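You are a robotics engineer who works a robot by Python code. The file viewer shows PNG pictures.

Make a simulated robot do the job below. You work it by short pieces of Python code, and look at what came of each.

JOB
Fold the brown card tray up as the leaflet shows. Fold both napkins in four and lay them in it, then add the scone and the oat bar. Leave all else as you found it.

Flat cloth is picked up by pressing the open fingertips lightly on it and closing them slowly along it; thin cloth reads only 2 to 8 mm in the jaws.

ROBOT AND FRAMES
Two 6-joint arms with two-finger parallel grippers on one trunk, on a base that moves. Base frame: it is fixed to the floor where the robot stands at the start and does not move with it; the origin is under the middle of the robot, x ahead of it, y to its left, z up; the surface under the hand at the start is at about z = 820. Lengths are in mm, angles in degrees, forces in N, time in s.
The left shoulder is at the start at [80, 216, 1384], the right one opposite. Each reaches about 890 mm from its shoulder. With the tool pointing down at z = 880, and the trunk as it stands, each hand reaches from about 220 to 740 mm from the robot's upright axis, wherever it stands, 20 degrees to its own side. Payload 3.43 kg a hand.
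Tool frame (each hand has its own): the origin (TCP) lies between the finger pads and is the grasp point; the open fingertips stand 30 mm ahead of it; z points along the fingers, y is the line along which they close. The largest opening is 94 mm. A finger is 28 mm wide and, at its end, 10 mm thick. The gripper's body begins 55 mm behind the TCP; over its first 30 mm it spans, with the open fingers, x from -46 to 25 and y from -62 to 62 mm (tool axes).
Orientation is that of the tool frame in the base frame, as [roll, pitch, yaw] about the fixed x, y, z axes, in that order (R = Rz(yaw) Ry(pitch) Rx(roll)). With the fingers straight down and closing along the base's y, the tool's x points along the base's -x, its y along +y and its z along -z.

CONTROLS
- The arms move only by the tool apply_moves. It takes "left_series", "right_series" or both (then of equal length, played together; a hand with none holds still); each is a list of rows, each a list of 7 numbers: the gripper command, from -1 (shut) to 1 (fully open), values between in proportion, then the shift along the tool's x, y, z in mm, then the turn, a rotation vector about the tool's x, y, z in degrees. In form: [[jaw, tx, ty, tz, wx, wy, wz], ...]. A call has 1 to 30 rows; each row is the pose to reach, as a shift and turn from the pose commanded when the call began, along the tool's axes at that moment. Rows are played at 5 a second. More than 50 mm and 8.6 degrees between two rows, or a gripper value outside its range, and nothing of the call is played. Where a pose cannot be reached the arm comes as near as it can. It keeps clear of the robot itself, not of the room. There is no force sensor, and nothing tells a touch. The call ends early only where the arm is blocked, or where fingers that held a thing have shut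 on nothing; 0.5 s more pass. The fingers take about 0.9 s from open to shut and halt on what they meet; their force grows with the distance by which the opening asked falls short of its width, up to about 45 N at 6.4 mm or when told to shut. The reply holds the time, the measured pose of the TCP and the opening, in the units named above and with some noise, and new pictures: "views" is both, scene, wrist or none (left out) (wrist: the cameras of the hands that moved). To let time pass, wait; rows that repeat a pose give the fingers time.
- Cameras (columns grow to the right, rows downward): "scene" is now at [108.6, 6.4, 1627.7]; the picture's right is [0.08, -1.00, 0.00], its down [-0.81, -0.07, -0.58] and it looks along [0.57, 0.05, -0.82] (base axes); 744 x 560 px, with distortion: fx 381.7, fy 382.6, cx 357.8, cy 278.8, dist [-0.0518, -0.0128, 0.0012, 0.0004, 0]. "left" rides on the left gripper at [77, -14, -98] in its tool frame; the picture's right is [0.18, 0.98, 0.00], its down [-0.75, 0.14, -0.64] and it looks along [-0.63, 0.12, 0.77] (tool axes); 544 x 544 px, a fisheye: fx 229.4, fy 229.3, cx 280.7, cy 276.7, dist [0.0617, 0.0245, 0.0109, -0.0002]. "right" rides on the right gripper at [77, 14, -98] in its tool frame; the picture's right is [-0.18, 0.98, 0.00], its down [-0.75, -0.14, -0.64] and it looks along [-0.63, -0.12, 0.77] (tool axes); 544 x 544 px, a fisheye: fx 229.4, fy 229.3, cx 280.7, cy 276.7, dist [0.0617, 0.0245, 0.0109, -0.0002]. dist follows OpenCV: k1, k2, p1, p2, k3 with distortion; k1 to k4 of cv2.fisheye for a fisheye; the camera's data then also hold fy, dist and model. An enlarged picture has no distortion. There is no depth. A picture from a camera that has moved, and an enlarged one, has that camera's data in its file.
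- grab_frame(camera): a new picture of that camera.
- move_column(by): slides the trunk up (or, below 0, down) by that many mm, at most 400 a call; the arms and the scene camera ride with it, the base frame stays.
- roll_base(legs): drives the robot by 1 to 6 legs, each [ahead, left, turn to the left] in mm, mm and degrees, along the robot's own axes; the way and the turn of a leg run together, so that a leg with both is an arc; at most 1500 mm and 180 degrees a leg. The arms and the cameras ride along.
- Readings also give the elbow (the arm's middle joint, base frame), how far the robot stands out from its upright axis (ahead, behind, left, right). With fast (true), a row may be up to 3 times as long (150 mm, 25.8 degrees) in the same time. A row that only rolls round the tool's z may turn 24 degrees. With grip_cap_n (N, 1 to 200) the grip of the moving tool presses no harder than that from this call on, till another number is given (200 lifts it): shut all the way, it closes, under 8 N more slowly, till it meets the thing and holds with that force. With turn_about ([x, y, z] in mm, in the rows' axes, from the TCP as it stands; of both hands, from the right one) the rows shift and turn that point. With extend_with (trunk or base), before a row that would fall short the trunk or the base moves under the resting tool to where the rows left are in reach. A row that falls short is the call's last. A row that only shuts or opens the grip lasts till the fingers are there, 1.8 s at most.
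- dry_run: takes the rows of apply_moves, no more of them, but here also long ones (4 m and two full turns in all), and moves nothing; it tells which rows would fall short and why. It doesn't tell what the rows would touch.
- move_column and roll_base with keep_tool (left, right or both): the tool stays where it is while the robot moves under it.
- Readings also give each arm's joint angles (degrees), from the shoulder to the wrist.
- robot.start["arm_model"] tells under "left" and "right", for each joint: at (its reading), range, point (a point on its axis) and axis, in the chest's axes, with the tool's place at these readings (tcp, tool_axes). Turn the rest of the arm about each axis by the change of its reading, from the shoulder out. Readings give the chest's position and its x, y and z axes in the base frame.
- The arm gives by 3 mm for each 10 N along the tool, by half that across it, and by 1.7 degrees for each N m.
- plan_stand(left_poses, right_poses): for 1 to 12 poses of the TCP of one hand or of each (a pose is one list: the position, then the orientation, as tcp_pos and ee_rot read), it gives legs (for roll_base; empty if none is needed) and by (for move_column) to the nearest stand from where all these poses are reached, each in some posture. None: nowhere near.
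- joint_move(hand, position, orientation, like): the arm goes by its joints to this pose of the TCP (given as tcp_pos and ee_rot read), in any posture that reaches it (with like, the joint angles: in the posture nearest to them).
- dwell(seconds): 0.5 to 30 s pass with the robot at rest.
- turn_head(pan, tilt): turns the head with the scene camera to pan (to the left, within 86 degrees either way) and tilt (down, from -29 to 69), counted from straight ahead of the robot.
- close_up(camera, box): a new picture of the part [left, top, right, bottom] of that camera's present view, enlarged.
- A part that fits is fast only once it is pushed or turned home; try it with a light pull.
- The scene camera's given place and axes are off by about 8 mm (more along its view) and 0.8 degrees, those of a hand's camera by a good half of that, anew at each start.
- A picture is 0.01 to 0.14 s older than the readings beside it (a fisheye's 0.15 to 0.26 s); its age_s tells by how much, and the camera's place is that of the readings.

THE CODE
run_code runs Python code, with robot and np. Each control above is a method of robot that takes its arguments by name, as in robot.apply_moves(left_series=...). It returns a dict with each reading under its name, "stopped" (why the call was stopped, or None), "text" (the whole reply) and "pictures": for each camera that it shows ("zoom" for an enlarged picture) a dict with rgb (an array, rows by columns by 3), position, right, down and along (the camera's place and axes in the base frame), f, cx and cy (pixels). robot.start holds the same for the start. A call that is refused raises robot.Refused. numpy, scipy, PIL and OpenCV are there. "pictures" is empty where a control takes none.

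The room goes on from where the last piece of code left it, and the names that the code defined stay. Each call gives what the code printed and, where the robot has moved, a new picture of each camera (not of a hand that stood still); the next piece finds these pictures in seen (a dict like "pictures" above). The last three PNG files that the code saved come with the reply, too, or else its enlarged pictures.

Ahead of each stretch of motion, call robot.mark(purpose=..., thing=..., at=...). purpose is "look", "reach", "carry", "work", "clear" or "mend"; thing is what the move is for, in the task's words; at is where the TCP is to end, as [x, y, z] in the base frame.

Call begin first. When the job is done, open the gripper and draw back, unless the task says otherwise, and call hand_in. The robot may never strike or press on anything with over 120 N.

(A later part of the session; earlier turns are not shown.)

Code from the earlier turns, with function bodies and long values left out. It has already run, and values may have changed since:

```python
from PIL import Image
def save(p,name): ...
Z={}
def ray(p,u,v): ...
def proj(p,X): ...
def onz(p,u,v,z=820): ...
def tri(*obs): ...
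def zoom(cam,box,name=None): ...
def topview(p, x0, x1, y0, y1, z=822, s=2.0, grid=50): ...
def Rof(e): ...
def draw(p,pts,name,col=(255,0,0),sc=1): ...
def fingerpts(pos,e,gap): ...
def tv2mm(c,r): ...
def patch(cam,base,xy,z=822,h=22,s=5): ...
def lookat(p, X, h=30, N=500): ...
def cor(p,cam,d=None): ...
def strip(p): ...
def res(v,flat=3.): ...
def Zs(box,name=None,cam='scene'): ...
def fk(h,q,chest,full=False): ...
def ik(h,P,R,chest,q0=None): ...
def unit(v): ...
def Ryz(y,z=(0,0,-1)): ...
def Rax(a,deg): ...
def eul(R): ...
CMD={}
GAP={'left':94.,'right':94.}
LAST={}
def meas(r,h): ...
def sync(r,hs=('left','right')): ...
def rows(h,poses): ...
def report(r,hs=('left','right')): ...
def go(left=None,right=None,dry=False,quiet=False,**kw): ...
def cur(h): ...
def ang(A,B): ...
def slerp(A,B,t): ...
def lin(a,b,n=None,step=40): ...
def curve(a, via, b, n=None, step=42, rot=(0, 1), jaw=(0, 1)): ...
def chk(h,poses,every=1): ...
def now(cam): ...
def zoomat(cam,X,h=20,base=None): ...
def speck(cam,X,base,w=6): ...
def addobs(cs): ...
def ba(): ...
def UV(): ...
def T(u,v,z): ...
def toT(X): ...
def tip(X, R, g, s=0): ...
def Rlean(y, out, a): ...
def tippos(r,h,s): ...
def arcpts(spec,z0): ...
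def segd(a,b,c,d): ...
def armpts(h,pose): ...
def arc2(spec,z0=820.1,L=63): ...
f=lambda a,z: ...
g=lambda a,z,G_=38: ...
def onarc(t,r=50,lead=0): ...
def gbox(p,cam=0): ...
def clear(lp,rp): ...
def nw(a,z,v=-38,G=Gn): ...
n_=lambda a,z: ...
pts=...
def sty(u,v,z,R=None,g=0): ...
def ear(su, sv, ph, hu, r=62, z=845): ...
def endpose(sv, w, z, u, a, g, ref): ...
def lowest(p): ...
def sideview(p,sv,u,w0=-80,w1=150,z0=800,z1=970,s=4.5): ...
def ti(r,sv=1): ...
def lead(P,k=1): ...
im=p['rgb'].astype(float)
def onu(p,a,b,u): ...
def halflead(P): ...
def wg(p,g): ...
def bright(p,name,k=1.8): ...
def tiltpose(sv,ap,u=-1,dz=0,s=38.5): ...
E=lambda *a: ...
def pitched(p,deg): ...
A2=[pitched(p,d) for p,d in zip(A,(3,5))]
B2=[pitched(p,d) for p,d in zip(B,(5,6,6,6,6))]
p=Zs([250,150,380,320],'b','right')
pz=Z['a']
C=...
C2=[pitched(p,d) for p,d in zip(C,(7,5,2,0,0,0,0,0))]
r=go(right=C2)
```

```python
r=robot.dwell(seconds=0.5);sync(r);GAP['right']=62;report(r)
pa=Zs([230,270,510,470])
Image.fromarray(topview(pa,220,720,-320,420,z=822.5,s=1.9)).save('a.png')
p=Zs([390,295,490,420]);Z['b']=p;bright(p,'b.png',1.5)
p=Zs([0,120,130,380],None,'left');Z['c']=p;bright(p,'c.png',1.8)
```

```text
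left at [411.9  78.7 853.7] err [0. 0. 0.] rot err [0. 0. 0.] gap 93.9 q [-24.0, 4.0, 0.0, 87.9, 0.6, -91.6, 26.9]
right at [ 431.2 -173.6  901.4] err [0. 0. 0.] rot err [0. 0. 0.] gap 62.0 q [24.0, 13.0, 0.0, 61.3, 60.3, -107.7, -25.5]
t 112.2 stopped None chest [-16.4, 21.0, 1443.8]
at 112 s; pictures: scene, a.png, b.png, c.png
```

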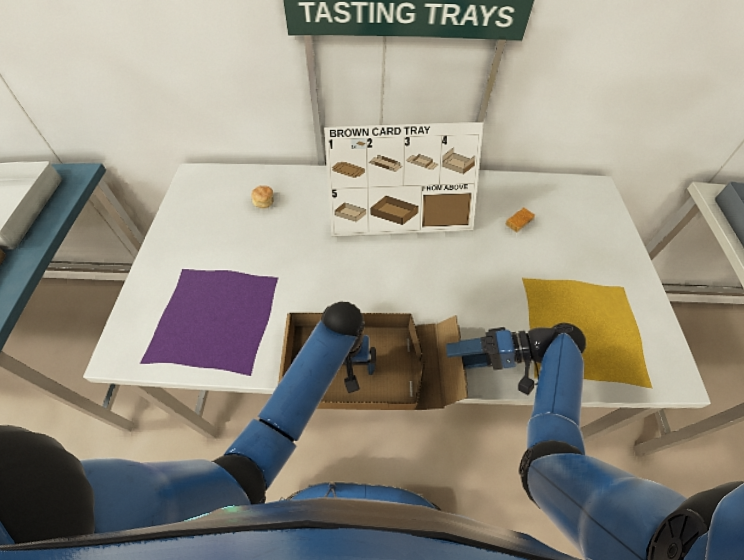

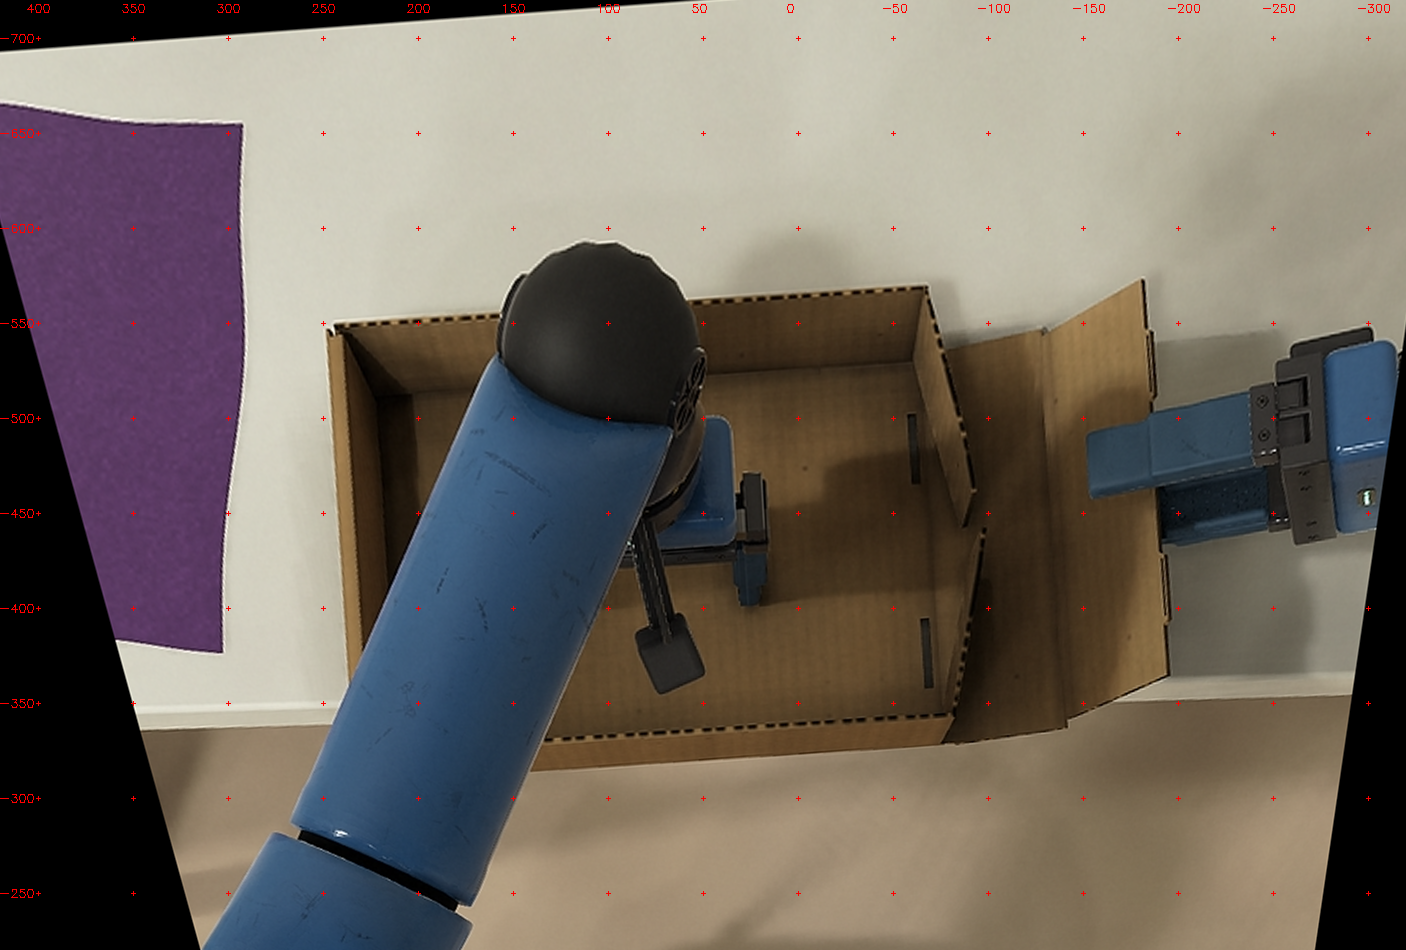

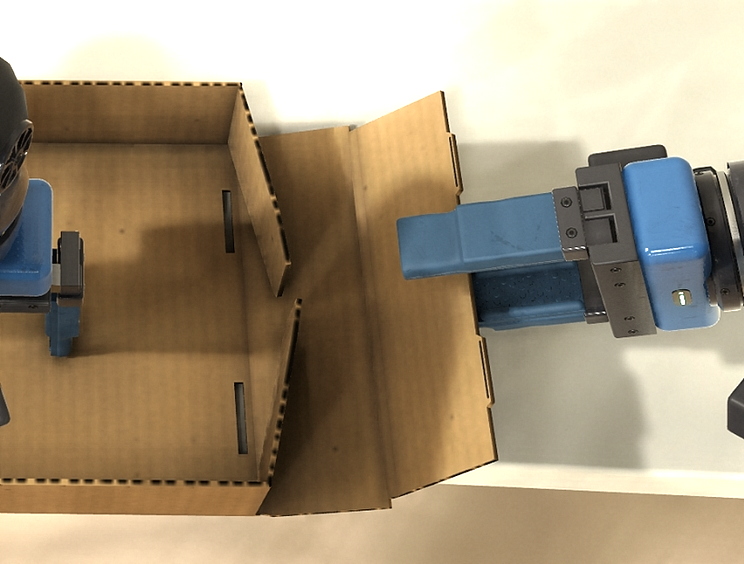

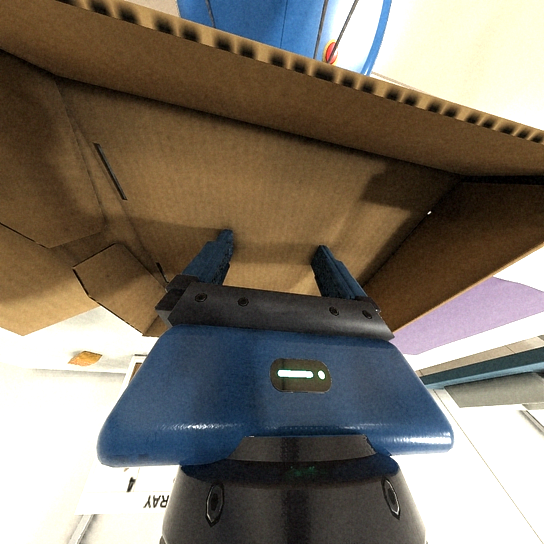

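```python
TR=dict(c=np.array([420.6,76.4]),yaw=3.75);U,V=UV();RL=Ryz(V)
pz=Z['b'];ti(LAST['r'],-1)
for n,uv,u in [('hinge2 near',(391,508),-103.5),('edge near',(497,460),-95),('hinge2 far',(349,126),103.5),('edge far',(442,91),95)]:
    print(n,[(round(-q[1]-147.4,1),round(q[2],1)) for q in [onu(pz,*uv,u)]])
def cs(a): return np.array([np.cos(np.radians(a)),np.sin(np.radians(a))])
def link(th,ps,d=43,r=52,c=1.5):
    H1=np.array([0,821.6]);H2=H1+63.4*cs(th);H3=H2+6*cs((th+ps)/2)
    Q=H3+d*cs(ps)+6.3*cs(ps-90);Po=H1+r*cs(th)+(1.3+c)*cs(th-90)
    ch=Q-Po;L=np.linalg.norm(ch);g=np.sqrt(L*L-25)-5
    a=180-np.degrees(np.arctan2(ch[1],ch[0]))-np.degrees(np.arctan2(5,g+5))
    return Q,Po,a,g
for th,ps in [(20,45),(24,65),(28,86),(33,107),(40,124),(50,138),(62,151),(75,165),(88,179)]:
    print(th,ps,link(th,ps))
```

```text
Pi w,z 63.4 919.0 Po w,z 86.4 861.5 u -5.1
hinge2 near [(np.float64(60.7), np.float64(841.5))]
edge near [(np.float64(101.1), np.float64(891.5))]
hinge2 far [(np.float64(61.8), np.float64(838.6))]
edge far [(np.float64(100.1), np.float64(895.0))]
20 45 (array([ 99.5, 872.5]), array([ 49.8, 836.8]), np.float64(139.60484166369068), np.float64(55.97124092158214))
24 65 (array([ 86.1, 887.9]), array([ 48.6, 840.2]), np.float64(123.3921097870033), np.float64(55.43756036390075))
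28 86 (array([ 68.5, 898.9]), array([ 47.2, 843.5]), np.float64(106.22489658839866), np.float64(54.061356744067126))
33 107 (array([ 48.7, 904.7]), array([ 45.1, 847.6]), np.float64(88.53588633870893), np.float64(52.049235626810834))
40 124 (array([ 30.6, 907.5]), array([ 41.6, 852.9]), np.float64(73.40106742928036), np.float64(50.46899983725083))
50 138 (array([ 12.6, 909.6]), array([ 35.6, 859.6]), np.float64(60.09309682238332), np.float64(49.773367046201116))
62 151 (array([ -6.5, 909.7]), array([ 26.9, 866.2]), np.float64(47.26078250231275), np.float64(49.59409538738897))
75 165 (array([-26.5, 905.3]), array([ 16.2, 871.1]), np.float64(33.426255719916725), np.float64(49.412731665154816))
88 179 (array([-44.8, 896.4]), array([  4.6, 873.5]), np.float64(19.589473566348147), np.float64(49.229303391584324))
at 112 s; pictures: none, as the robot has not moved
```

```python
def LK(th,ps,a=None,g=None,u=0,d=43):
    Q,Po,a0,g0=link(th,ps,d)
    return E(Q[0],Q[1],u,a0 if a is None else a,g0 if g is None else g,'q')
A=[E(95,898,-4,67,55,'c'),E(116,902,-2,66,35,'c'),E(124,886,0,63,15,'c'),E(111,872,0,60,10,'q')]
A=lead(A)
B=lead([LK(17.5,52,60,10),LK(21,68,66,22),LK(27,88,72,42),LK(33,107,76,50),LK(40,124),LK(45,131),LK(50,138)])
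l=cur('left');Hd=tip(np.r_[l[0][:2],812],RL,94)
print([lowest(p) for p in A+B]);chk('right',A+B);print(clear(Hd,LK(88,179)),clear(Hd,E(10,849,0,-10,38,'o')),clear(Hd,tiltpose(-1,21)),toT(Hd[0]))
```

```text
[871, 877, 866, 846, 843, 839, 836, 832, 839, 846, 849]
right n 11 worst 0.0 min [  14.9    8.4    0.    43.1   51.1 -112.   -34.5] max [  28.1   18.9    0.    71.4   65.  -100.7  -18.4]
{'axes': 176, 'grip': 32, 'ik': (0.0, 0.0)} {'axes': 105, 'grip': 3, 'ik': (0.0, 0.0)} {'axes': 66, 'grip': 1, 'ik': (0.0, 0.0)} [ -8.5   2.9 842. ]
at 112 s; pictures: none, as the robot has not moved
```

```python
Hup=sty(-9,58,831,g=94);Hdn=sty(-9,58,812,g=94)
Lp=[(l[0]+[0,0,8],l[1],94),sty(-9,35,833,g=94),Hup,sty(-9,58,821,g=94),Hdn]
robot.mark(purpose='mend',thing='right end flap of the tray',at=list(A[-1][0]))
r=go(Lp,A+[wg(E(104,873,0,60,10,'q'),10)])
robot.mark(purpose='work',thing='fold the right end wall up',at=list(B[-1][0]))
r=go(right=B);ti(r,-1)
pz=Zs([370,290,500,420]);Z['a']=pz;bright(pz,'a.png',1.3)
p=Zs([0,120,130,380],None,'left');Z['c']=p;bright(p,'c.png',1.8)
```

```text
left at [407.5 134.  852.8] err [-0.3  0.3 10.8] rot err [ 0.  -0.2  0. ] gap 93.9 q [-16.4, 0.8, 0.0, 91.2, 0.0, -92.0, 20.3]
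right at [ 436.6 -201.3  877.9] err [-2.2 -0.2  1.1] rot err [-0.3 -0.   0.1] gap 10.4 q [25.2, 15.9, 0.0, 57.6, 51.3, -105.1, -29.8]
t 114.0 stopped None chest [-20.3, 20.8, 1444.3]
left at [408.3 135.8 852.9] err [ 0.5  2.1 10.9] rot err [ 0.1 -0.3 -0. ] gap 92.7 q [-16.1, 0.8, 0.0, 91.3, -0.1, -91.9, 19.9]
right at [ 434.7 -125.5  902.2] err [ 1.2 -5.8  6. ] rot err [-0.9 -0.3 -0.1] gap 50.3 q [15.3, 8.7, 0.0, 72.4, 55.9, -101.4, -17.7]
t 115.8 stopped None chest [-20.4, 20.3, 1444.3]
Pi w,z 16.3 908.4 Po w,z 42.1 865.2 u 0.9
at 116 s; pictures: scene, right, left, a.png, c.png
```

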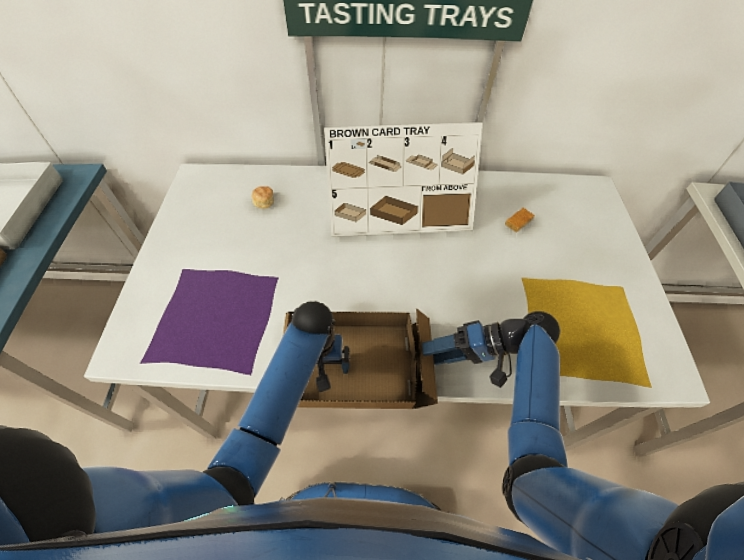

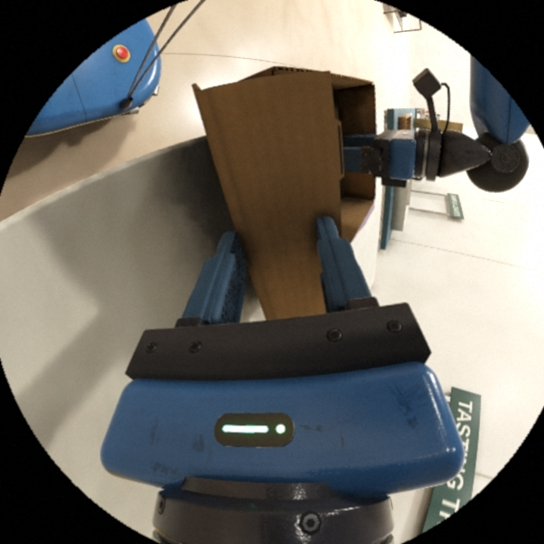

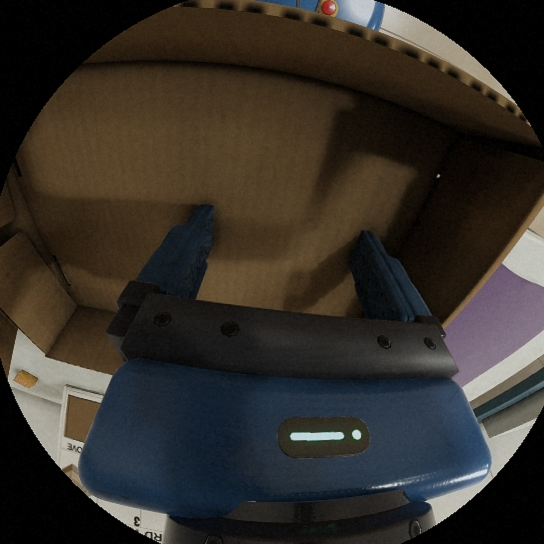

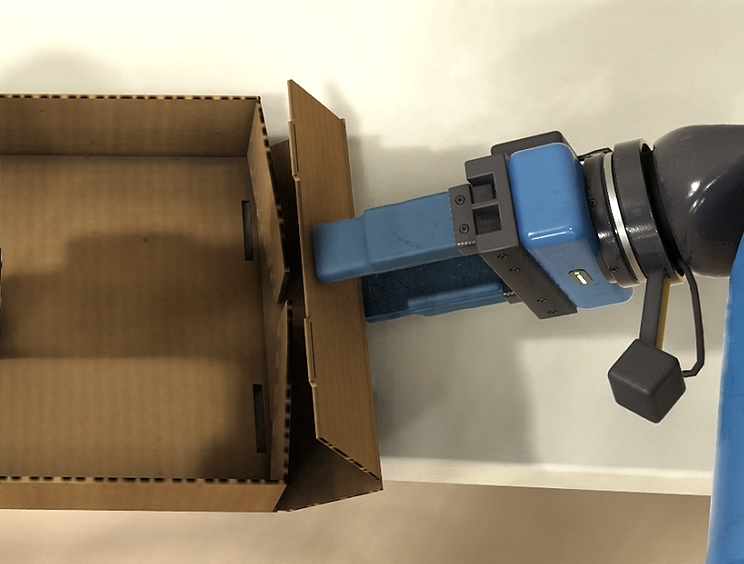

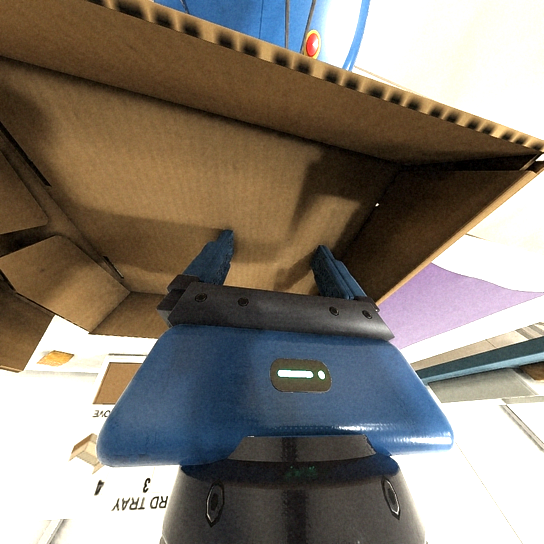

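```python
pz=Z['a']
for n,uv,u in [('hinge1 near',(282,511),-103),('hinge2 near',(382,489),-103.5),('edge near',(317,437),-95),('hinge2 far',(345,120),103.5),('edge far',(289,80),95)]:
    print(n,[(round(-q[1]-147.4,1),round(q[2],1)) for q in [onu(pz,*uv,u)]])
for uv in [(247,201),(250,260),(257,385),(261,452)]: print(toT(onz(pz,*uv,822.9)))
print(toT(onz(pz,282,511,821)))
p=Zs([180,60,360,300],'b','right')
p=zoomat('left',T(0,-155,835),30);bright(p,'c.png',2)
```

```text
hinge1 near [(np.float64(-1.1), np.float64(828.4))]
hinge2 near [(np.float64(42.6), np.float64(870.4))]
edge near [(np.float64(4.7), np.float64(922.5))]
hinge2 far [(np.float64(44.7), np.float64(863.3))]
edge far [(np.float64(5.6), np.float64(922.8))]
[  72.4 -139.3  822.9]
[  36.2 -138.8  822.9]
[ -35.4 -138.3  822.9]
[ -71.3 -138.2  822.9]
[-101.  -147.3  821. ]
at 116 s; pictures: b.png, c.png
```

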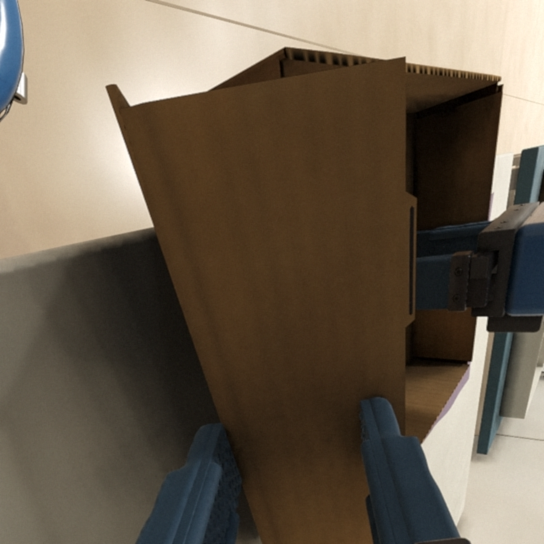

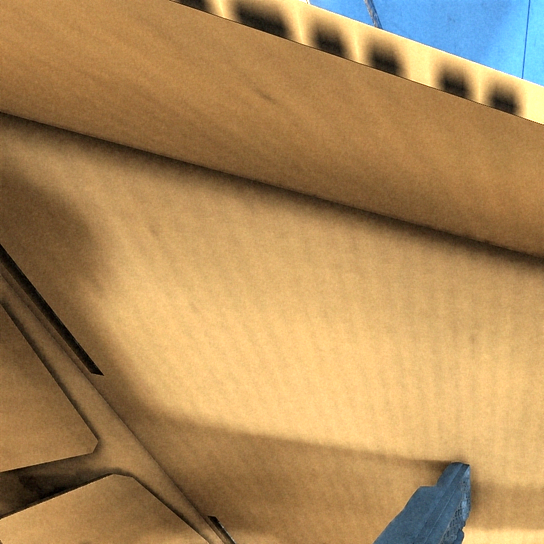

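```python
import inspect
print(CMD, GAP)
print(LAST['r']['text'] if 'text' in LAST['r'] else LAST['r'].keys())
Zs([250,200,620,480],'a')
```

```text
{'left': (array([407.8, 133.7, 842. ]), array([[-1. , -0.1,  0. ],
       [-0.1,  1. ,  0. ],
       [-0. ,  0. , -1. ]])), 'right': (array([ 433.5, -119.7,  896.2]), array([[-1. , -0. , -0.1],
       [-0.1,  0.5,  0.9],
       [ 0. ,  0.9, -0.5]]))} {'left': 94, 'right': np.float64(49.773367046201116)}
time_s: 115.8
left_tcp_pos: [408.3, 135.8, 852.9]
left_ee_rot: [179.9, 0.3, -176.3]
left_finger_gap: 92.7
left_joint angles: [-16.1, 0.8, 0.0, 91.3, -0.1, -91.9, 19.9]
left_elbow: [104.0, 225.0, 1083.0]
right_tcp_pos: [434.7, -125.5, 902.2]
right_ee_rot: [120.8, 0.2, -176.3]
right_finger_gap: 50.3
right_joint angles: [15.3, 8.7, 0.0, 72.4, 55.9, -101.4, -17.7]
right_elbow: [151.0, -219.0, 1092.0]
right joints allow a turn about the tool's z of: [190.0, -150.0]
trunk travel left (down, up): [-775.0, 65.0]
robot x, y, heading: [-15.6, 18.1, -0.1]
stands out: [510.0, 360.0, 330.0, 380.0]
chest position: [-20.4, 20.3, 1444.3]
chest axes: [[1.0, -0.0017, 0.0029], [0.0017, 1.0, 0.0006], [-0.0029, -0.0006, 1.0]]
head pan, tilt: [4.7, 54.8]
at 116 s; pictures: a.png
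```

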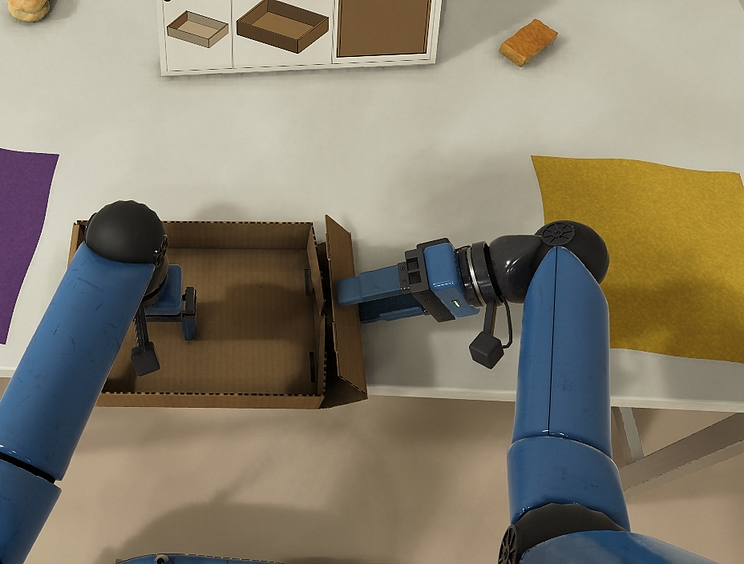

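```python
Zs([330,320,480,450],'a')
p=now('right');save(p,'b') if False else None
from PIL import Image
Image.fromarray(p['rgb']).resize((1088,1088)).save('b.png')
p=now('left');Image.fromarray(p['rgb']).resize((1088,1088)).save('c.png')
ti(LAST['r'],-1)
for th,ps in[(50,138),(58,146),(66,154),(74,162),(82,170),(90,178)]:
    print(th,ps,link(th,ps),link(th,ps,46,60,0))
```

```text
Pi w,z 16.3 908.4 Po w,z 42.1 865.2 u 0.9
50 138 (array([ 12.6, 909.6]), array([ 35.6, 859.6]), np.float64(60.09309682238332), np.float64(49.773367046201116)) (array([ 10.4, 911.6]), array([ 39.6, 866.7]), np.float64(51.59932215179131), np.float64(48.314195405915555))
58 146 (array([  0.2, 910.5]), array([ 29.9, 864.2]), np.float64(52.0930968223834), np.float64(49.773367046201244)) (array([ -2.3, 912.2]), array([ 32.9, 871.8]), np.float64(43.599322151791334), np.float64(48.31419540591558))
66 154 (array([-12.2, 909.7]), array([ 23.7, 868. ]), np.float64(44.093096822383266), np.float64(49.773367046201145)) (array([-14.8, 911. ]), array([ 25.6, 875.9]), np.float64(35.59932215179121), np.float64(48.314195405915505))
74 162 (array([-24.3, 907.1]), array([ 17. , 870.8]), np.float64(36.09309682238348), np.float64(49.77336704620131)) (array([-27.1, 908. ]), array([ 17.8, 878.9]), np.float64(27.599322151791334), np.float64(48.314195405915584))
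82 170 (array([-36. , 902.9]), array([ 10. , 872.7]), np.float64(28.09309682238336), np.float64(49.773367046201216)) (array([-38.9, 903.4]), array([  9.6, 880.8]), np.float64(19.599322151791334), np.float64(48.31419540591558))
90 178 (array([-46.9, 897.1]), array([  2.8, 873.6]), np.float64(20.09309682238342), np.float64(49.77336704620126)) (array([-49.9, 897.2]), array([  1.3, 881.6]), np.float64(11.599322151791334), np.float64(48.3141954059156))
at 116 s; pictures: a.png, b.png, c.png
```

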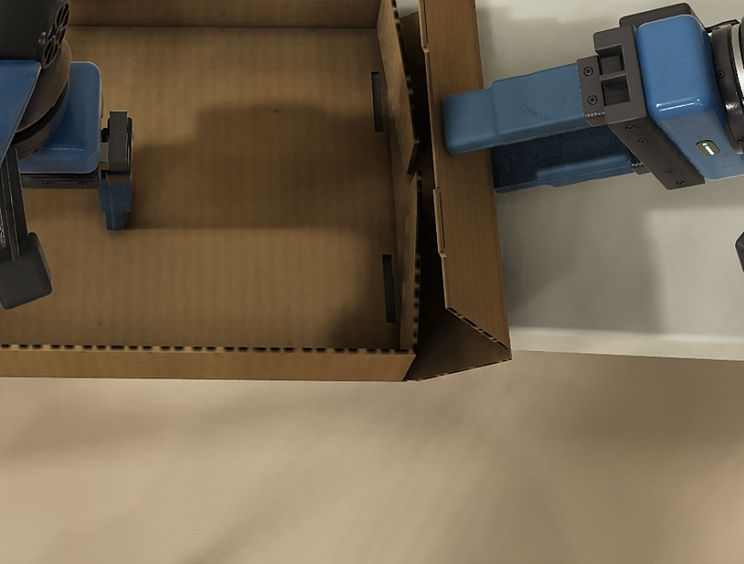

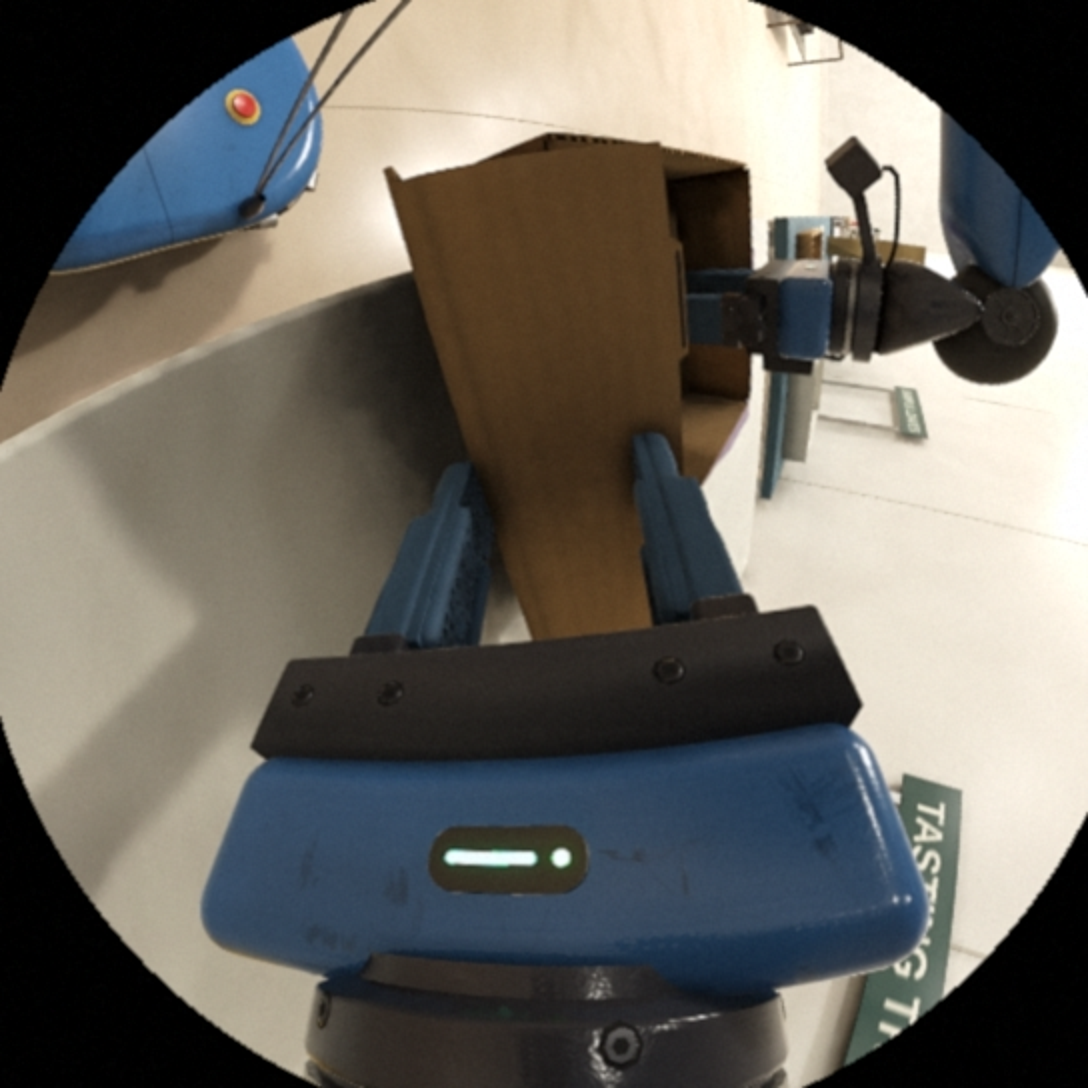

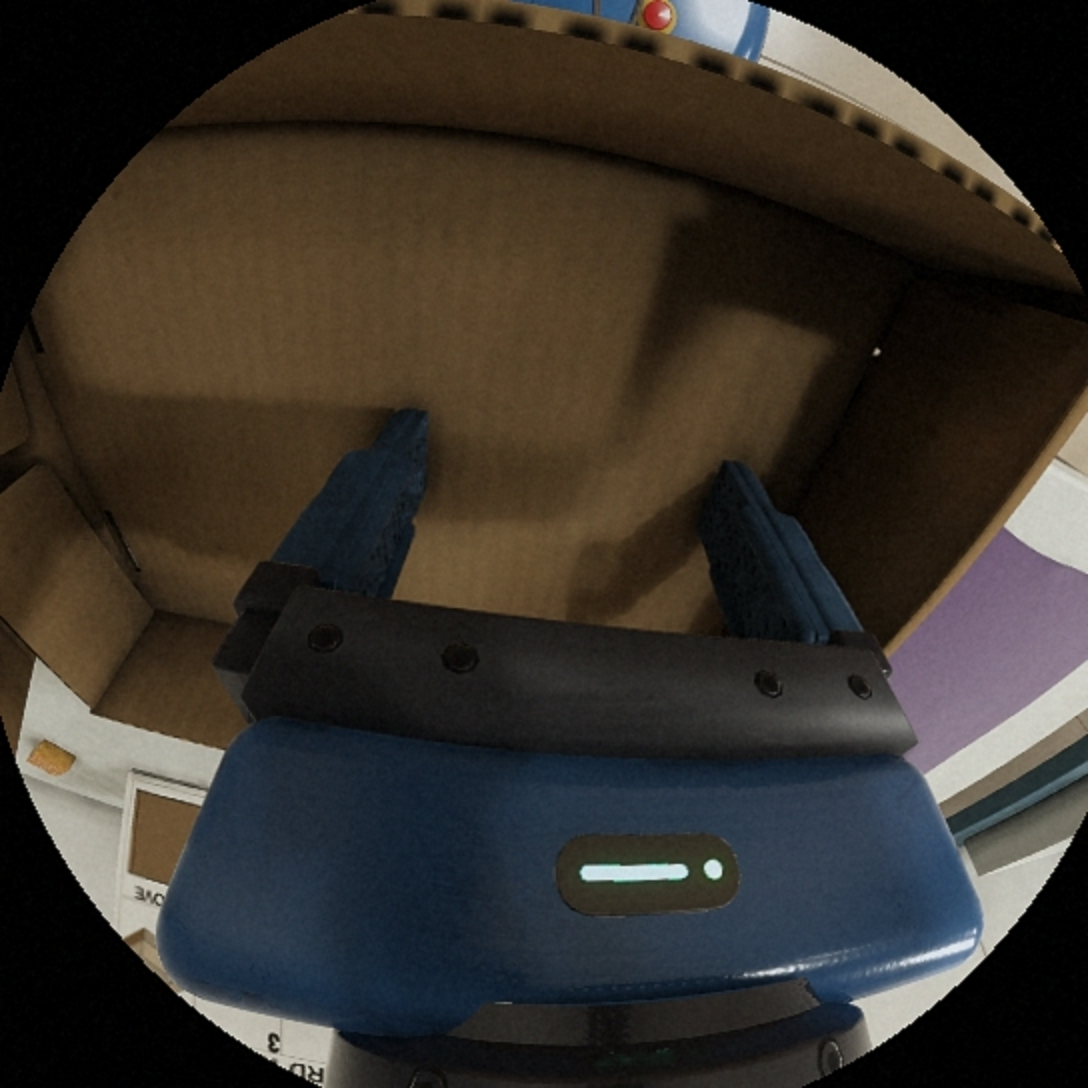

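```python
r=LAST['r']
P0,R0=meas(r,'right')
H=T(0,-(147.4-1.5),821.6)
def rigid(d,P0=P0,R0=R0,g=50):
    Rr=Rax(U,-d)   # check sign
    return (H+Rr@(P0-H),Rr@R0,g)
def pp(p,sv=-1):
    a=toT(p[0]+p[1]@np.array([0,-sv*p[2]/2,30]));b=toT(p[0]+p[1]@np.array([0,sv*p[2]/2,30]))
    z=p[1][:,2];lean=np.degrees(np.arctan2(-(z@(sv*V)),-z[2]))
    return 'Pi %.1f %.1f Po %.1f %.1f u %.1f lean %.1f g %.1f'%(sv*a[1]-147.4,a[2],sv*b[1]-147.4,b[2],a[0],lean,p[2])
PP=[rigid(d) for d in(6,13.5,21,28.5,35,39)]
print(pp(cur('right')))
for p in PP: print(pp(p))
print(chk('right',PP))
print([clear(cur('left'),p) for p in PP])
```

```text
Pi 10.8 902.8 Po 35.6 859.6 u 0.0 lean 60.1 g 49.8
Pi 7.3 909.7 Po 37.2 869.7 u 0.9 lean 53.2 g 50.0
Pi -4.3 910.1 Po 30.6 874.3 u 0.9 lean 45.7 g 50.0
Pi -15.8 909.0 Po 23.4 878.1 u 0.9 lean 38.2 g 50.0
Pi -27.1 906.4 Po 15.9 880.8 u 0.9 lean 30.7 g 50.0
Pi -36.6 902.9 Po 9.0 882.4 u 0.9 lean 24.2 g 50.0
Pi -42.1 900.3 Po 4.8 883.0 u 0.9 lean 20.2 g 50.0
right n 6 worst 0.0 min [  -9.5    3.4    0.    79.1   20.3 -100.4  -13.2] max [ 12.4   6.8   0.   97.4  51.4 -98.3   9.1]
None
[{'axes': 332, 'grip': 142, 'ik': (0.0, 0.0)}, {'axes': 312, 'grip': 129, 'ik': (0.0, 0.0)}, {'axes': 290, 'grip': 116, 'ik': (0.0, 0.0)}, {'axes': 266, 'grip': 104, 'ik': (0.0, 0.0)}, {'axes': 245, 'grip': 94, 'ik': (0.0, 0.0)}, {'axes': 232, 'grip': 87, 'ik': (0.0, 0.0)}]
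at 116 s; pictures: none, as the robot has not moved
```

```python
robot.mark(purpose='work',thing='right end wall of the card tray',at=list(map(float,PP[-1][0])))
r=go(right=PP);ti(r,-1);print(pp(cur('right')))
Zs([280,310,440,440],'a')
```

```text
left at [408.4 135.8 852.8] err [ 0.6  2.1 10.8] rot err [ 0.  -0.2 -0. ] gap 92.8 q [-16.2, 0.8, 0.0, 91.4, -0.1, -92.1, 20.0]
right at [429.3 -61.8 921.2] err [-1.3  0.5  1.4] rot err [-0.2  0.1 -0.2] gap 50.3 q [-9.6, 3.6, 0.0, 98.2, 20.2, -99.1, 9.6]
t 117.3 stopped None chest [-19.6, 21.8, 1443.9]
Pi w,z -42.8 901.6 Po w,z 4.4 884.4 u -0.2
Pi -42.1 900.3 Po 4.8 883.0 u 0.9 lean 20.2 g 50.0
at 117 s; pictures: scene, right, a.png
```

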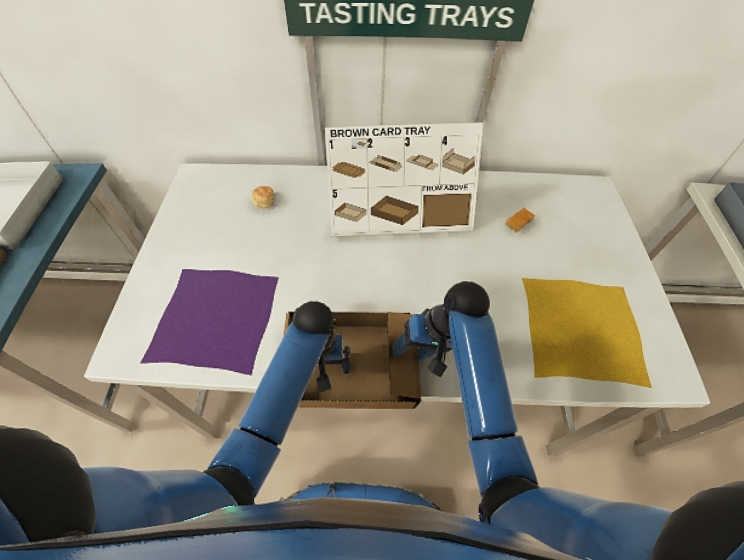

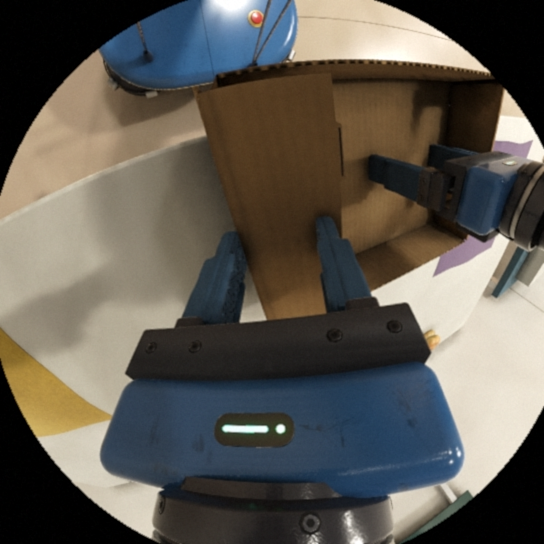

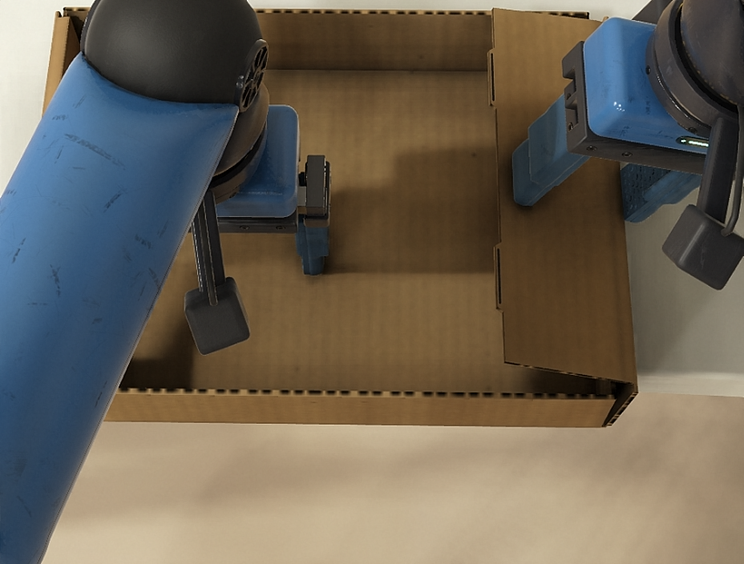

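```python
p=Zs([380,375,432,414],'a')
p=Z['a']
```

```text
at 117 s; pictures: a.png
```

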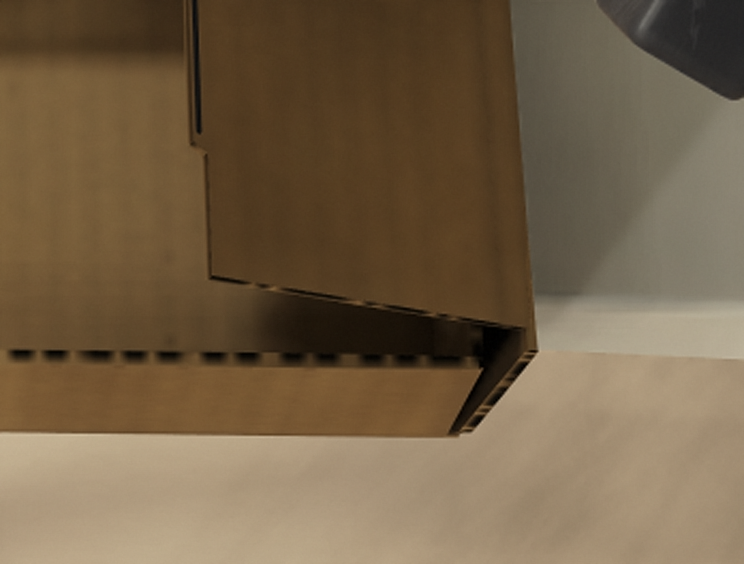

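```python
def wz(q): return (round(-q[1]-147.4,1),round(q[2],1))
for nm,a,b,u in[('lw bot',450,433,-103),('lw top',481,367,-103),('ow top',535,351,-103),('ow bot',468,432,-103),('iw start',525,327,-98),('iw free',211,277,-98)]:
    print(nm,wz(onu(p,a,b,u)),wz(onu(p,a,b,u+3)),toT(onz(p,a,b,820.3 if 'bot' in nm else 885)))
```

```text
lw bot (np.float64(-5.6), np.float64(829.4)) (np.float64(-4.2), np.float64(818.4)) [-100.5 -143.   820.3]
lw top (np.float64(-4.9), np.float64(876.2)) (np.float64(-3.4), np.float64(865.9)) [-105.5 -141.2  885. ]
ow top (np.float64(4.3), np.float64(887.3)) (np.float64(5.9), np.float64(877.1)) [-102.3 -152.   885. ]
ow bot (np.float64(-2.0), np.float64(830.3)) (np.float64(-0.5), np.float64(819.4)) [-100.3 -146.7  820.3]
iw start (np.float64(2.9), np.float64(886.1)) (np.float64(4.4), np.float64(876.2)) [ -97.7 -150.4  885. ]
iw free (np.float64(-60.6), np.float64(915.4)) (np.float64(-59.9), np.float64(905.8)) [-88.5 -89.1 885. ]
at 117 s; pictures: none, as the robot has not moved
```

```python
def arcpose(th,ps,d,a,c,dw=-0.7,u=0.5):
    H1=np.array([dw,821.6]);H2=H1+63.4*cs(th);H3=H2+6*cs((th+ps)/2)
    Q=H3+d*cs(ps)+6.3*cs(ps-90)
    ot=cs(-a);zt=cs(-90-a)
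    # smallest gap with the outer pad c clear of the outer wall
    for g in np.arange(10,94,.25):
        Po=Q+(g+5)*ot+5*zt
        S=np.array([Po-zt*s for s in np.arange(0,60,1.)])
        loc=np.c_[(S-H1)@cs(th),(S-H1)@cs(th-90)]
        m=loc[:,0]<65.5
        if (not m.any() and Po[0]>H2[0]) or (m.any() and loc[m,1].min()>1.3+c): break
    return E(Q[0],Q[1],u,a,g,'q')
AR=[arcpose(*x) for x in[(87,173,50,15,1.5),(88,183,49.5,10,2.5),(88.5,193,49,5,3),(89,203,48.5,1,3),(89,213,48,-3,3),(89,223,47.5,-6,3),(89,233,47,-8.5,2.5),(89,241,46.8,-10,2)]]
for p_ in AR: print(pp(p_))
print(pp(E(10,849,0,-10,38,'o')))
print(chk('right',AR));print([clear(cur('left'),p_) for p_ in AR])
```

```text
Pi -46.6 895.7 Po 5.4 881.8 u 0.5 lean 15.0 g 53.8
Pi -48.5 887.1 Po 5.2 877.6 u 0.5 lean 10.0 g 54.5
Pi -48.3 878.5 Po 5.0 873.8 u 0.5 lean 5.0 g 53.5
Pi -46.8 870.1 Po 4.5 869.2 u 0.5 lean 1.0 g 51.2
Pi -43.3 862.3 Po 5.9 864.9 u 0.5 lean -3.0 g 49.2
Pi -38.6 855.2 Po 7.6 860.1 u 0.5 lean -6.0 g 46.5
Pi -32.9 849.0 Po 9.1 855.3 u 0.5 lean -8.5 g 42.5
Pi -27.8 844.6 Po 10.1 851.3 u 0.5 lean -10.0 g 38.5
Pi -27.4 842.4 Po 10.0 849.0 u -0.0 lean -10.0 g 38.0
right n 8 worst 0.0 min [-25.3   4.3   0.   86.6  -9.3 -99.4  11.7] max [-12.7   7.9   0.   97.6  15.1 -98.2  20.5]
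None
[{'axes': 219, 'grip': 82, 'ik': (0.0, 0.0)}, {'axes': 207, 'grip': 74, 'ik': (0.0, 0.0)}, {'axes': 195, 'grip': 64, 'ik': (0.0, 0.0)}, {'axes': 187, 'grip': 58, 'ik': (0.0, 0.0)}, {'axes': 177, 'grip': 54, 'ik': (0.0, 0.0)}, {'axes': 169, 'grip': 52, 'ik': (0.0, 0.0)}, {'axes': 163, 'grip': 49, 'ik': (0.0, 0.0)}, {'axes': 159, 'grip': 49, 'ik': (0.0, 0.0)}]
at 117 s; pictures: none, as the robot has not moved
```

```python
AR2=AR[:-1]+[E(9.6,850,0.5,-10,38,'o')]
AR2[0]=wg(AR2[0],54.5)
robot.mark(purpose='work',thing='right inner wall of the card tray',at=list(map(float,AR2[-1][0])))
r=go(right=AR2);ti(r,-1);print(pp(cur('right')))
Zs([330,310,440,420],'a')
p=now('left');Image.fromarray(p['rgb']).resize((1088,1088)).save('c.png')
```

```text
time_s: 119.3
left_tcp_pos: [413.6, 134.1, 853.1]
left_ee_rot: [180.0, 0.2, -176.3]
left_finger_gap: 93.7
left_joint angles: [-16.2, 1.0, 0.0, 91.6, -0.1, -92.3, 20.0]
left_elbow: [106.0, 224.0, 1081.0]
right_tcp_pos: [434.7, -50.4, 911.3]
right_ee_rot: [-169.6, -0.2, -176.6]
right_finger_gap: 38.5
right_joint angles: [-26.4, 8.9, 0.0, 91.8, -9.9, -104.8, 20.7]
right_elbow: [146.0, -154.0, 1091.0]
right joints allow a turn about the tool's z of: [150.0, -190.0]
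trunk travel left (down, up): [-776.0, 64.0]
robot x, y, heading: [-15.3, 17.8, -0.1]
stands out: [500.0, 360.0, 330.0, 330.0]
chest position: [-15.0, 20.1, 1442.9]
chest axes: [[1.0, -0.0019, -0.001], [0.0019, 1.0, 0.0005], [0.001, -0.0005, 1.0]]
head pan, tilt: [4.7, 54.8]
stopped in row 8 (right hand): the arm was blocked; the commanded pose is now the measured one
left at [413.6 134.1 853.1] err [ 5.8  0.4 11.1] rot err [ 0.  -0.2 -0. ] gap 93.7 q [-16.2, 1.0, 0.0, 91.6, -0.1, -92.3, 20.0]
right at [434.7 -50.4 911.3] err [ 4.9  6.  35.1] rot err [-0.4  0.2 -0.3] gap 38.5 q [-26.4, 8.9, 0.0, 91.8, -9.9, -104.8, 20.7]
t 119.3 stopped stopped in row 8 (right hand): the arm was blocked; the commanded pose is now the measured one chest [-15.0, 20.1, 1442.9]
Traceback (most recent call last):
  File "code93", line 4, in <module>
    r=go(right=AR2);ti(r,-1);print(pp(cur('right')))
  File "code13", line 31, in go
    print(r['text']);report(r);raise RuntimeError('stopped')
                               ^^^^^^^^^^^^^^^^^^^^^^^^^^^^^
RuntimeError: stopped
at 119 s; pictures: scene, right, left
```

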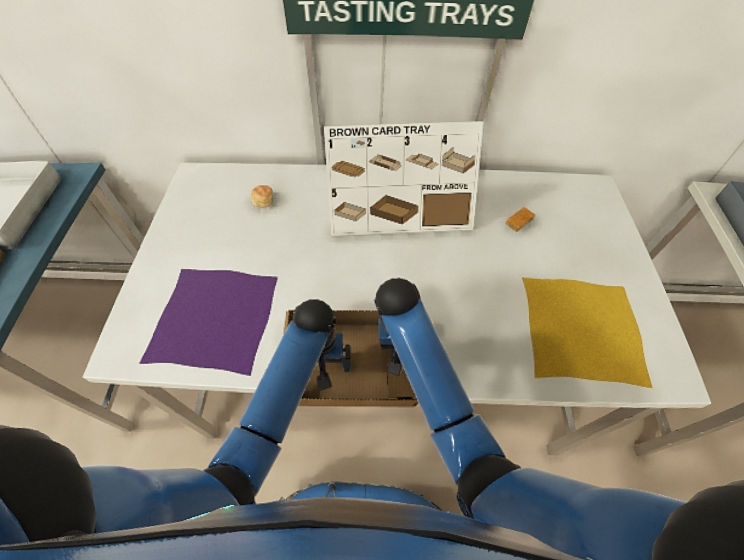

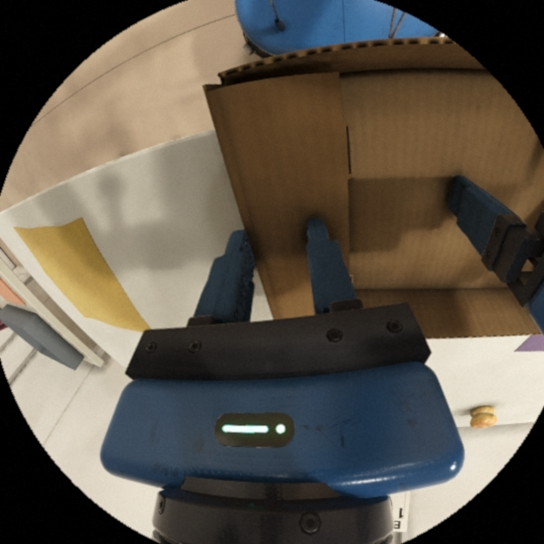

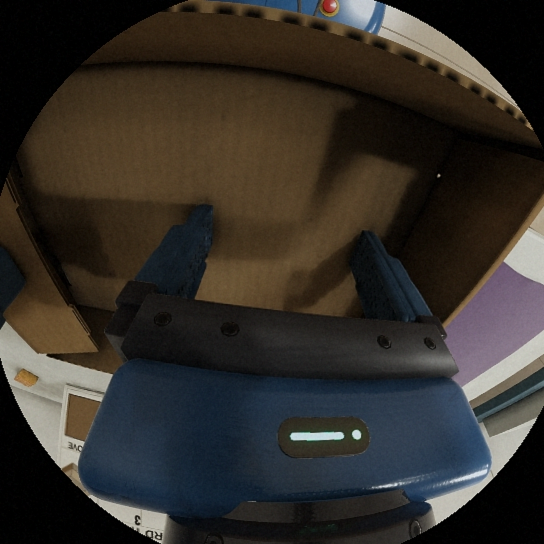

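```python
r=LAST['r'];ti(r,-1)
Zs([350,295,450,415],'a')
p=zoom('left',[0,150,200,400]);bright(p,'b.png',2.0)
p=zoom('right',[180,40,400,360]);bright(p,'c.png',1.8)
```

```text
Pi w,z -33.5 878.3 Po w,z 4.4 885.3 u 5.7
at 119 s; pictures: a.png, b.png, c.png
```

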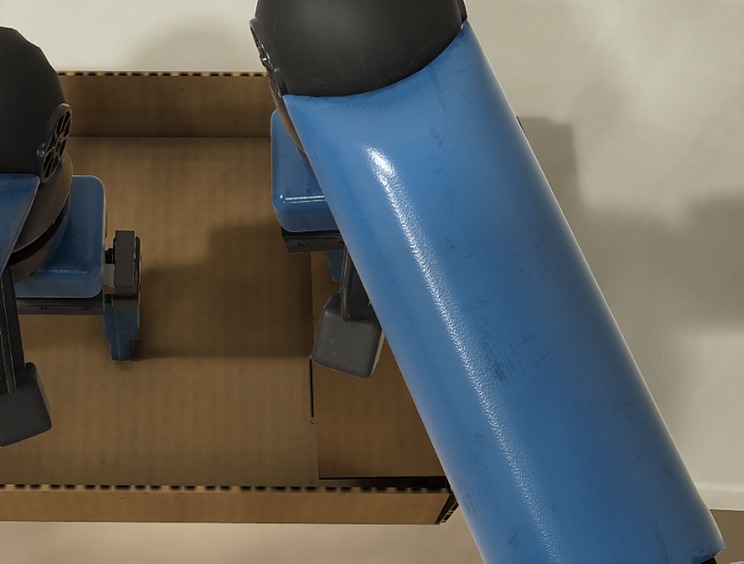

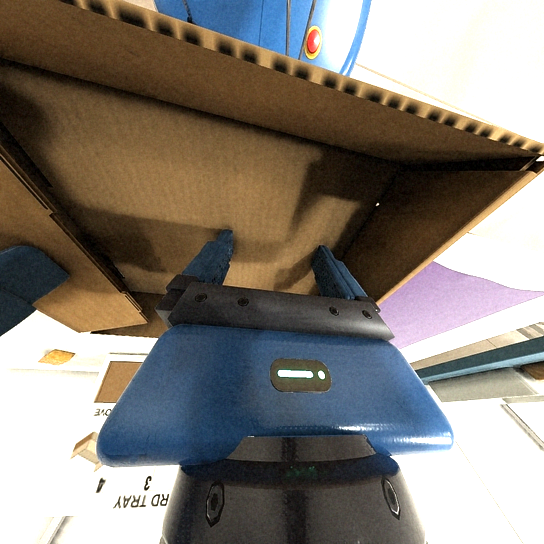

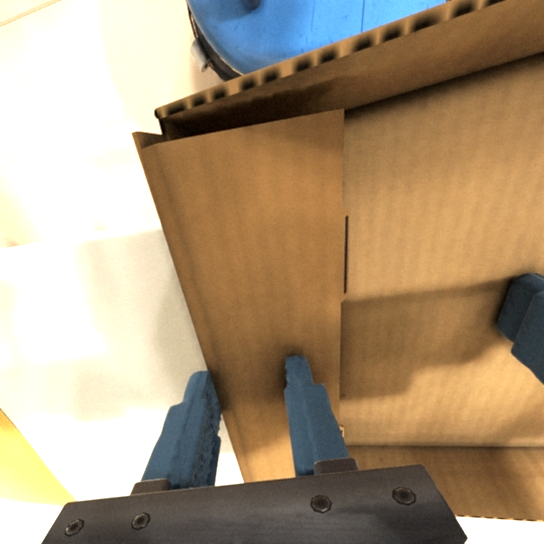

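```python
r=robot.dwell(0.5);sync(r);report(r);GAP['right']=r['right_finger_gap'];ti(r,-1)
p=Zs([270,290,450,425],'a')
im=topview(p,290,560,-120,270,883,2.6,10) 
Image.fromarray(im).save('b.png') if isinstance(im,np.ndarray) else None
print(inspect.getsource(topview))
pts=[T(su*101.7,sv*143.5,883) for su in(1,-1) for sv in(1,-1)]+[T(-103,sv*147.4,820.3) for sv in(1,-1)]+[T(100.4,v,822.9) for v in(0,-50)]+[T(su*101.7,v,883) for su in(1,-1) for v in(0,-50,50)]
draw(p,pts,'a.png',sc=1.5)
```

```text
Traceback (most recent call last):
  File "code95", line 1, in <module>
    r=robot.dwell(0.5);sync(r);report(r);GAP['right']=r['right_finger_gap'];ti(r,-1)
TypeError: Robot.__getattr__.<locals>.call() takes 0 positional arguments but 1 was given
at 119 s; pictures: none, as the robot has not moved
```

```python
r=robot.dwell(seconds=0.5);sync(r);report(r);GAP['right']=r['right_finger_gap'];ti(r,-1)
p=Zs([270,290,450,425],'a')
pts=[T(su*101.7,sv*143.5,883) for su in(1,-1) for sv in(1,-1)]+[T(-103,sv*147.4,820.3) for sv in(1,-1)]+[T(100.4,v,822.9) for v in(0,-50)]+[T(su*101.7,v,883) for su in(1,-1) for v in(0,-50,50)]
draw(p,pts,'a.png',sc=1.5)
```

```text
left at [412.8 134.3 853.1] err [0. 0. 0.] rot err [0. 0. 0.] gap 93.9 q [-16.2, 1.1, 0.0, 91.2, -0.1, -91.9, 20.0]
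right at [433.8 -50.  909.9] err [0. 0. 0.] rot err [0. 0. 0.] gap 41.3 q [-26.2, 8.6, 0.0, 91.8, -9.6, -103.8, 20.7]
t 119.8 stopped None chest [-17.2, 20.5, 1443.8]
Pi w,z -35.5 876.8 Po w,z 5.1 883.9 u 5.2
at 120 s; pictures: scene, a.png
```

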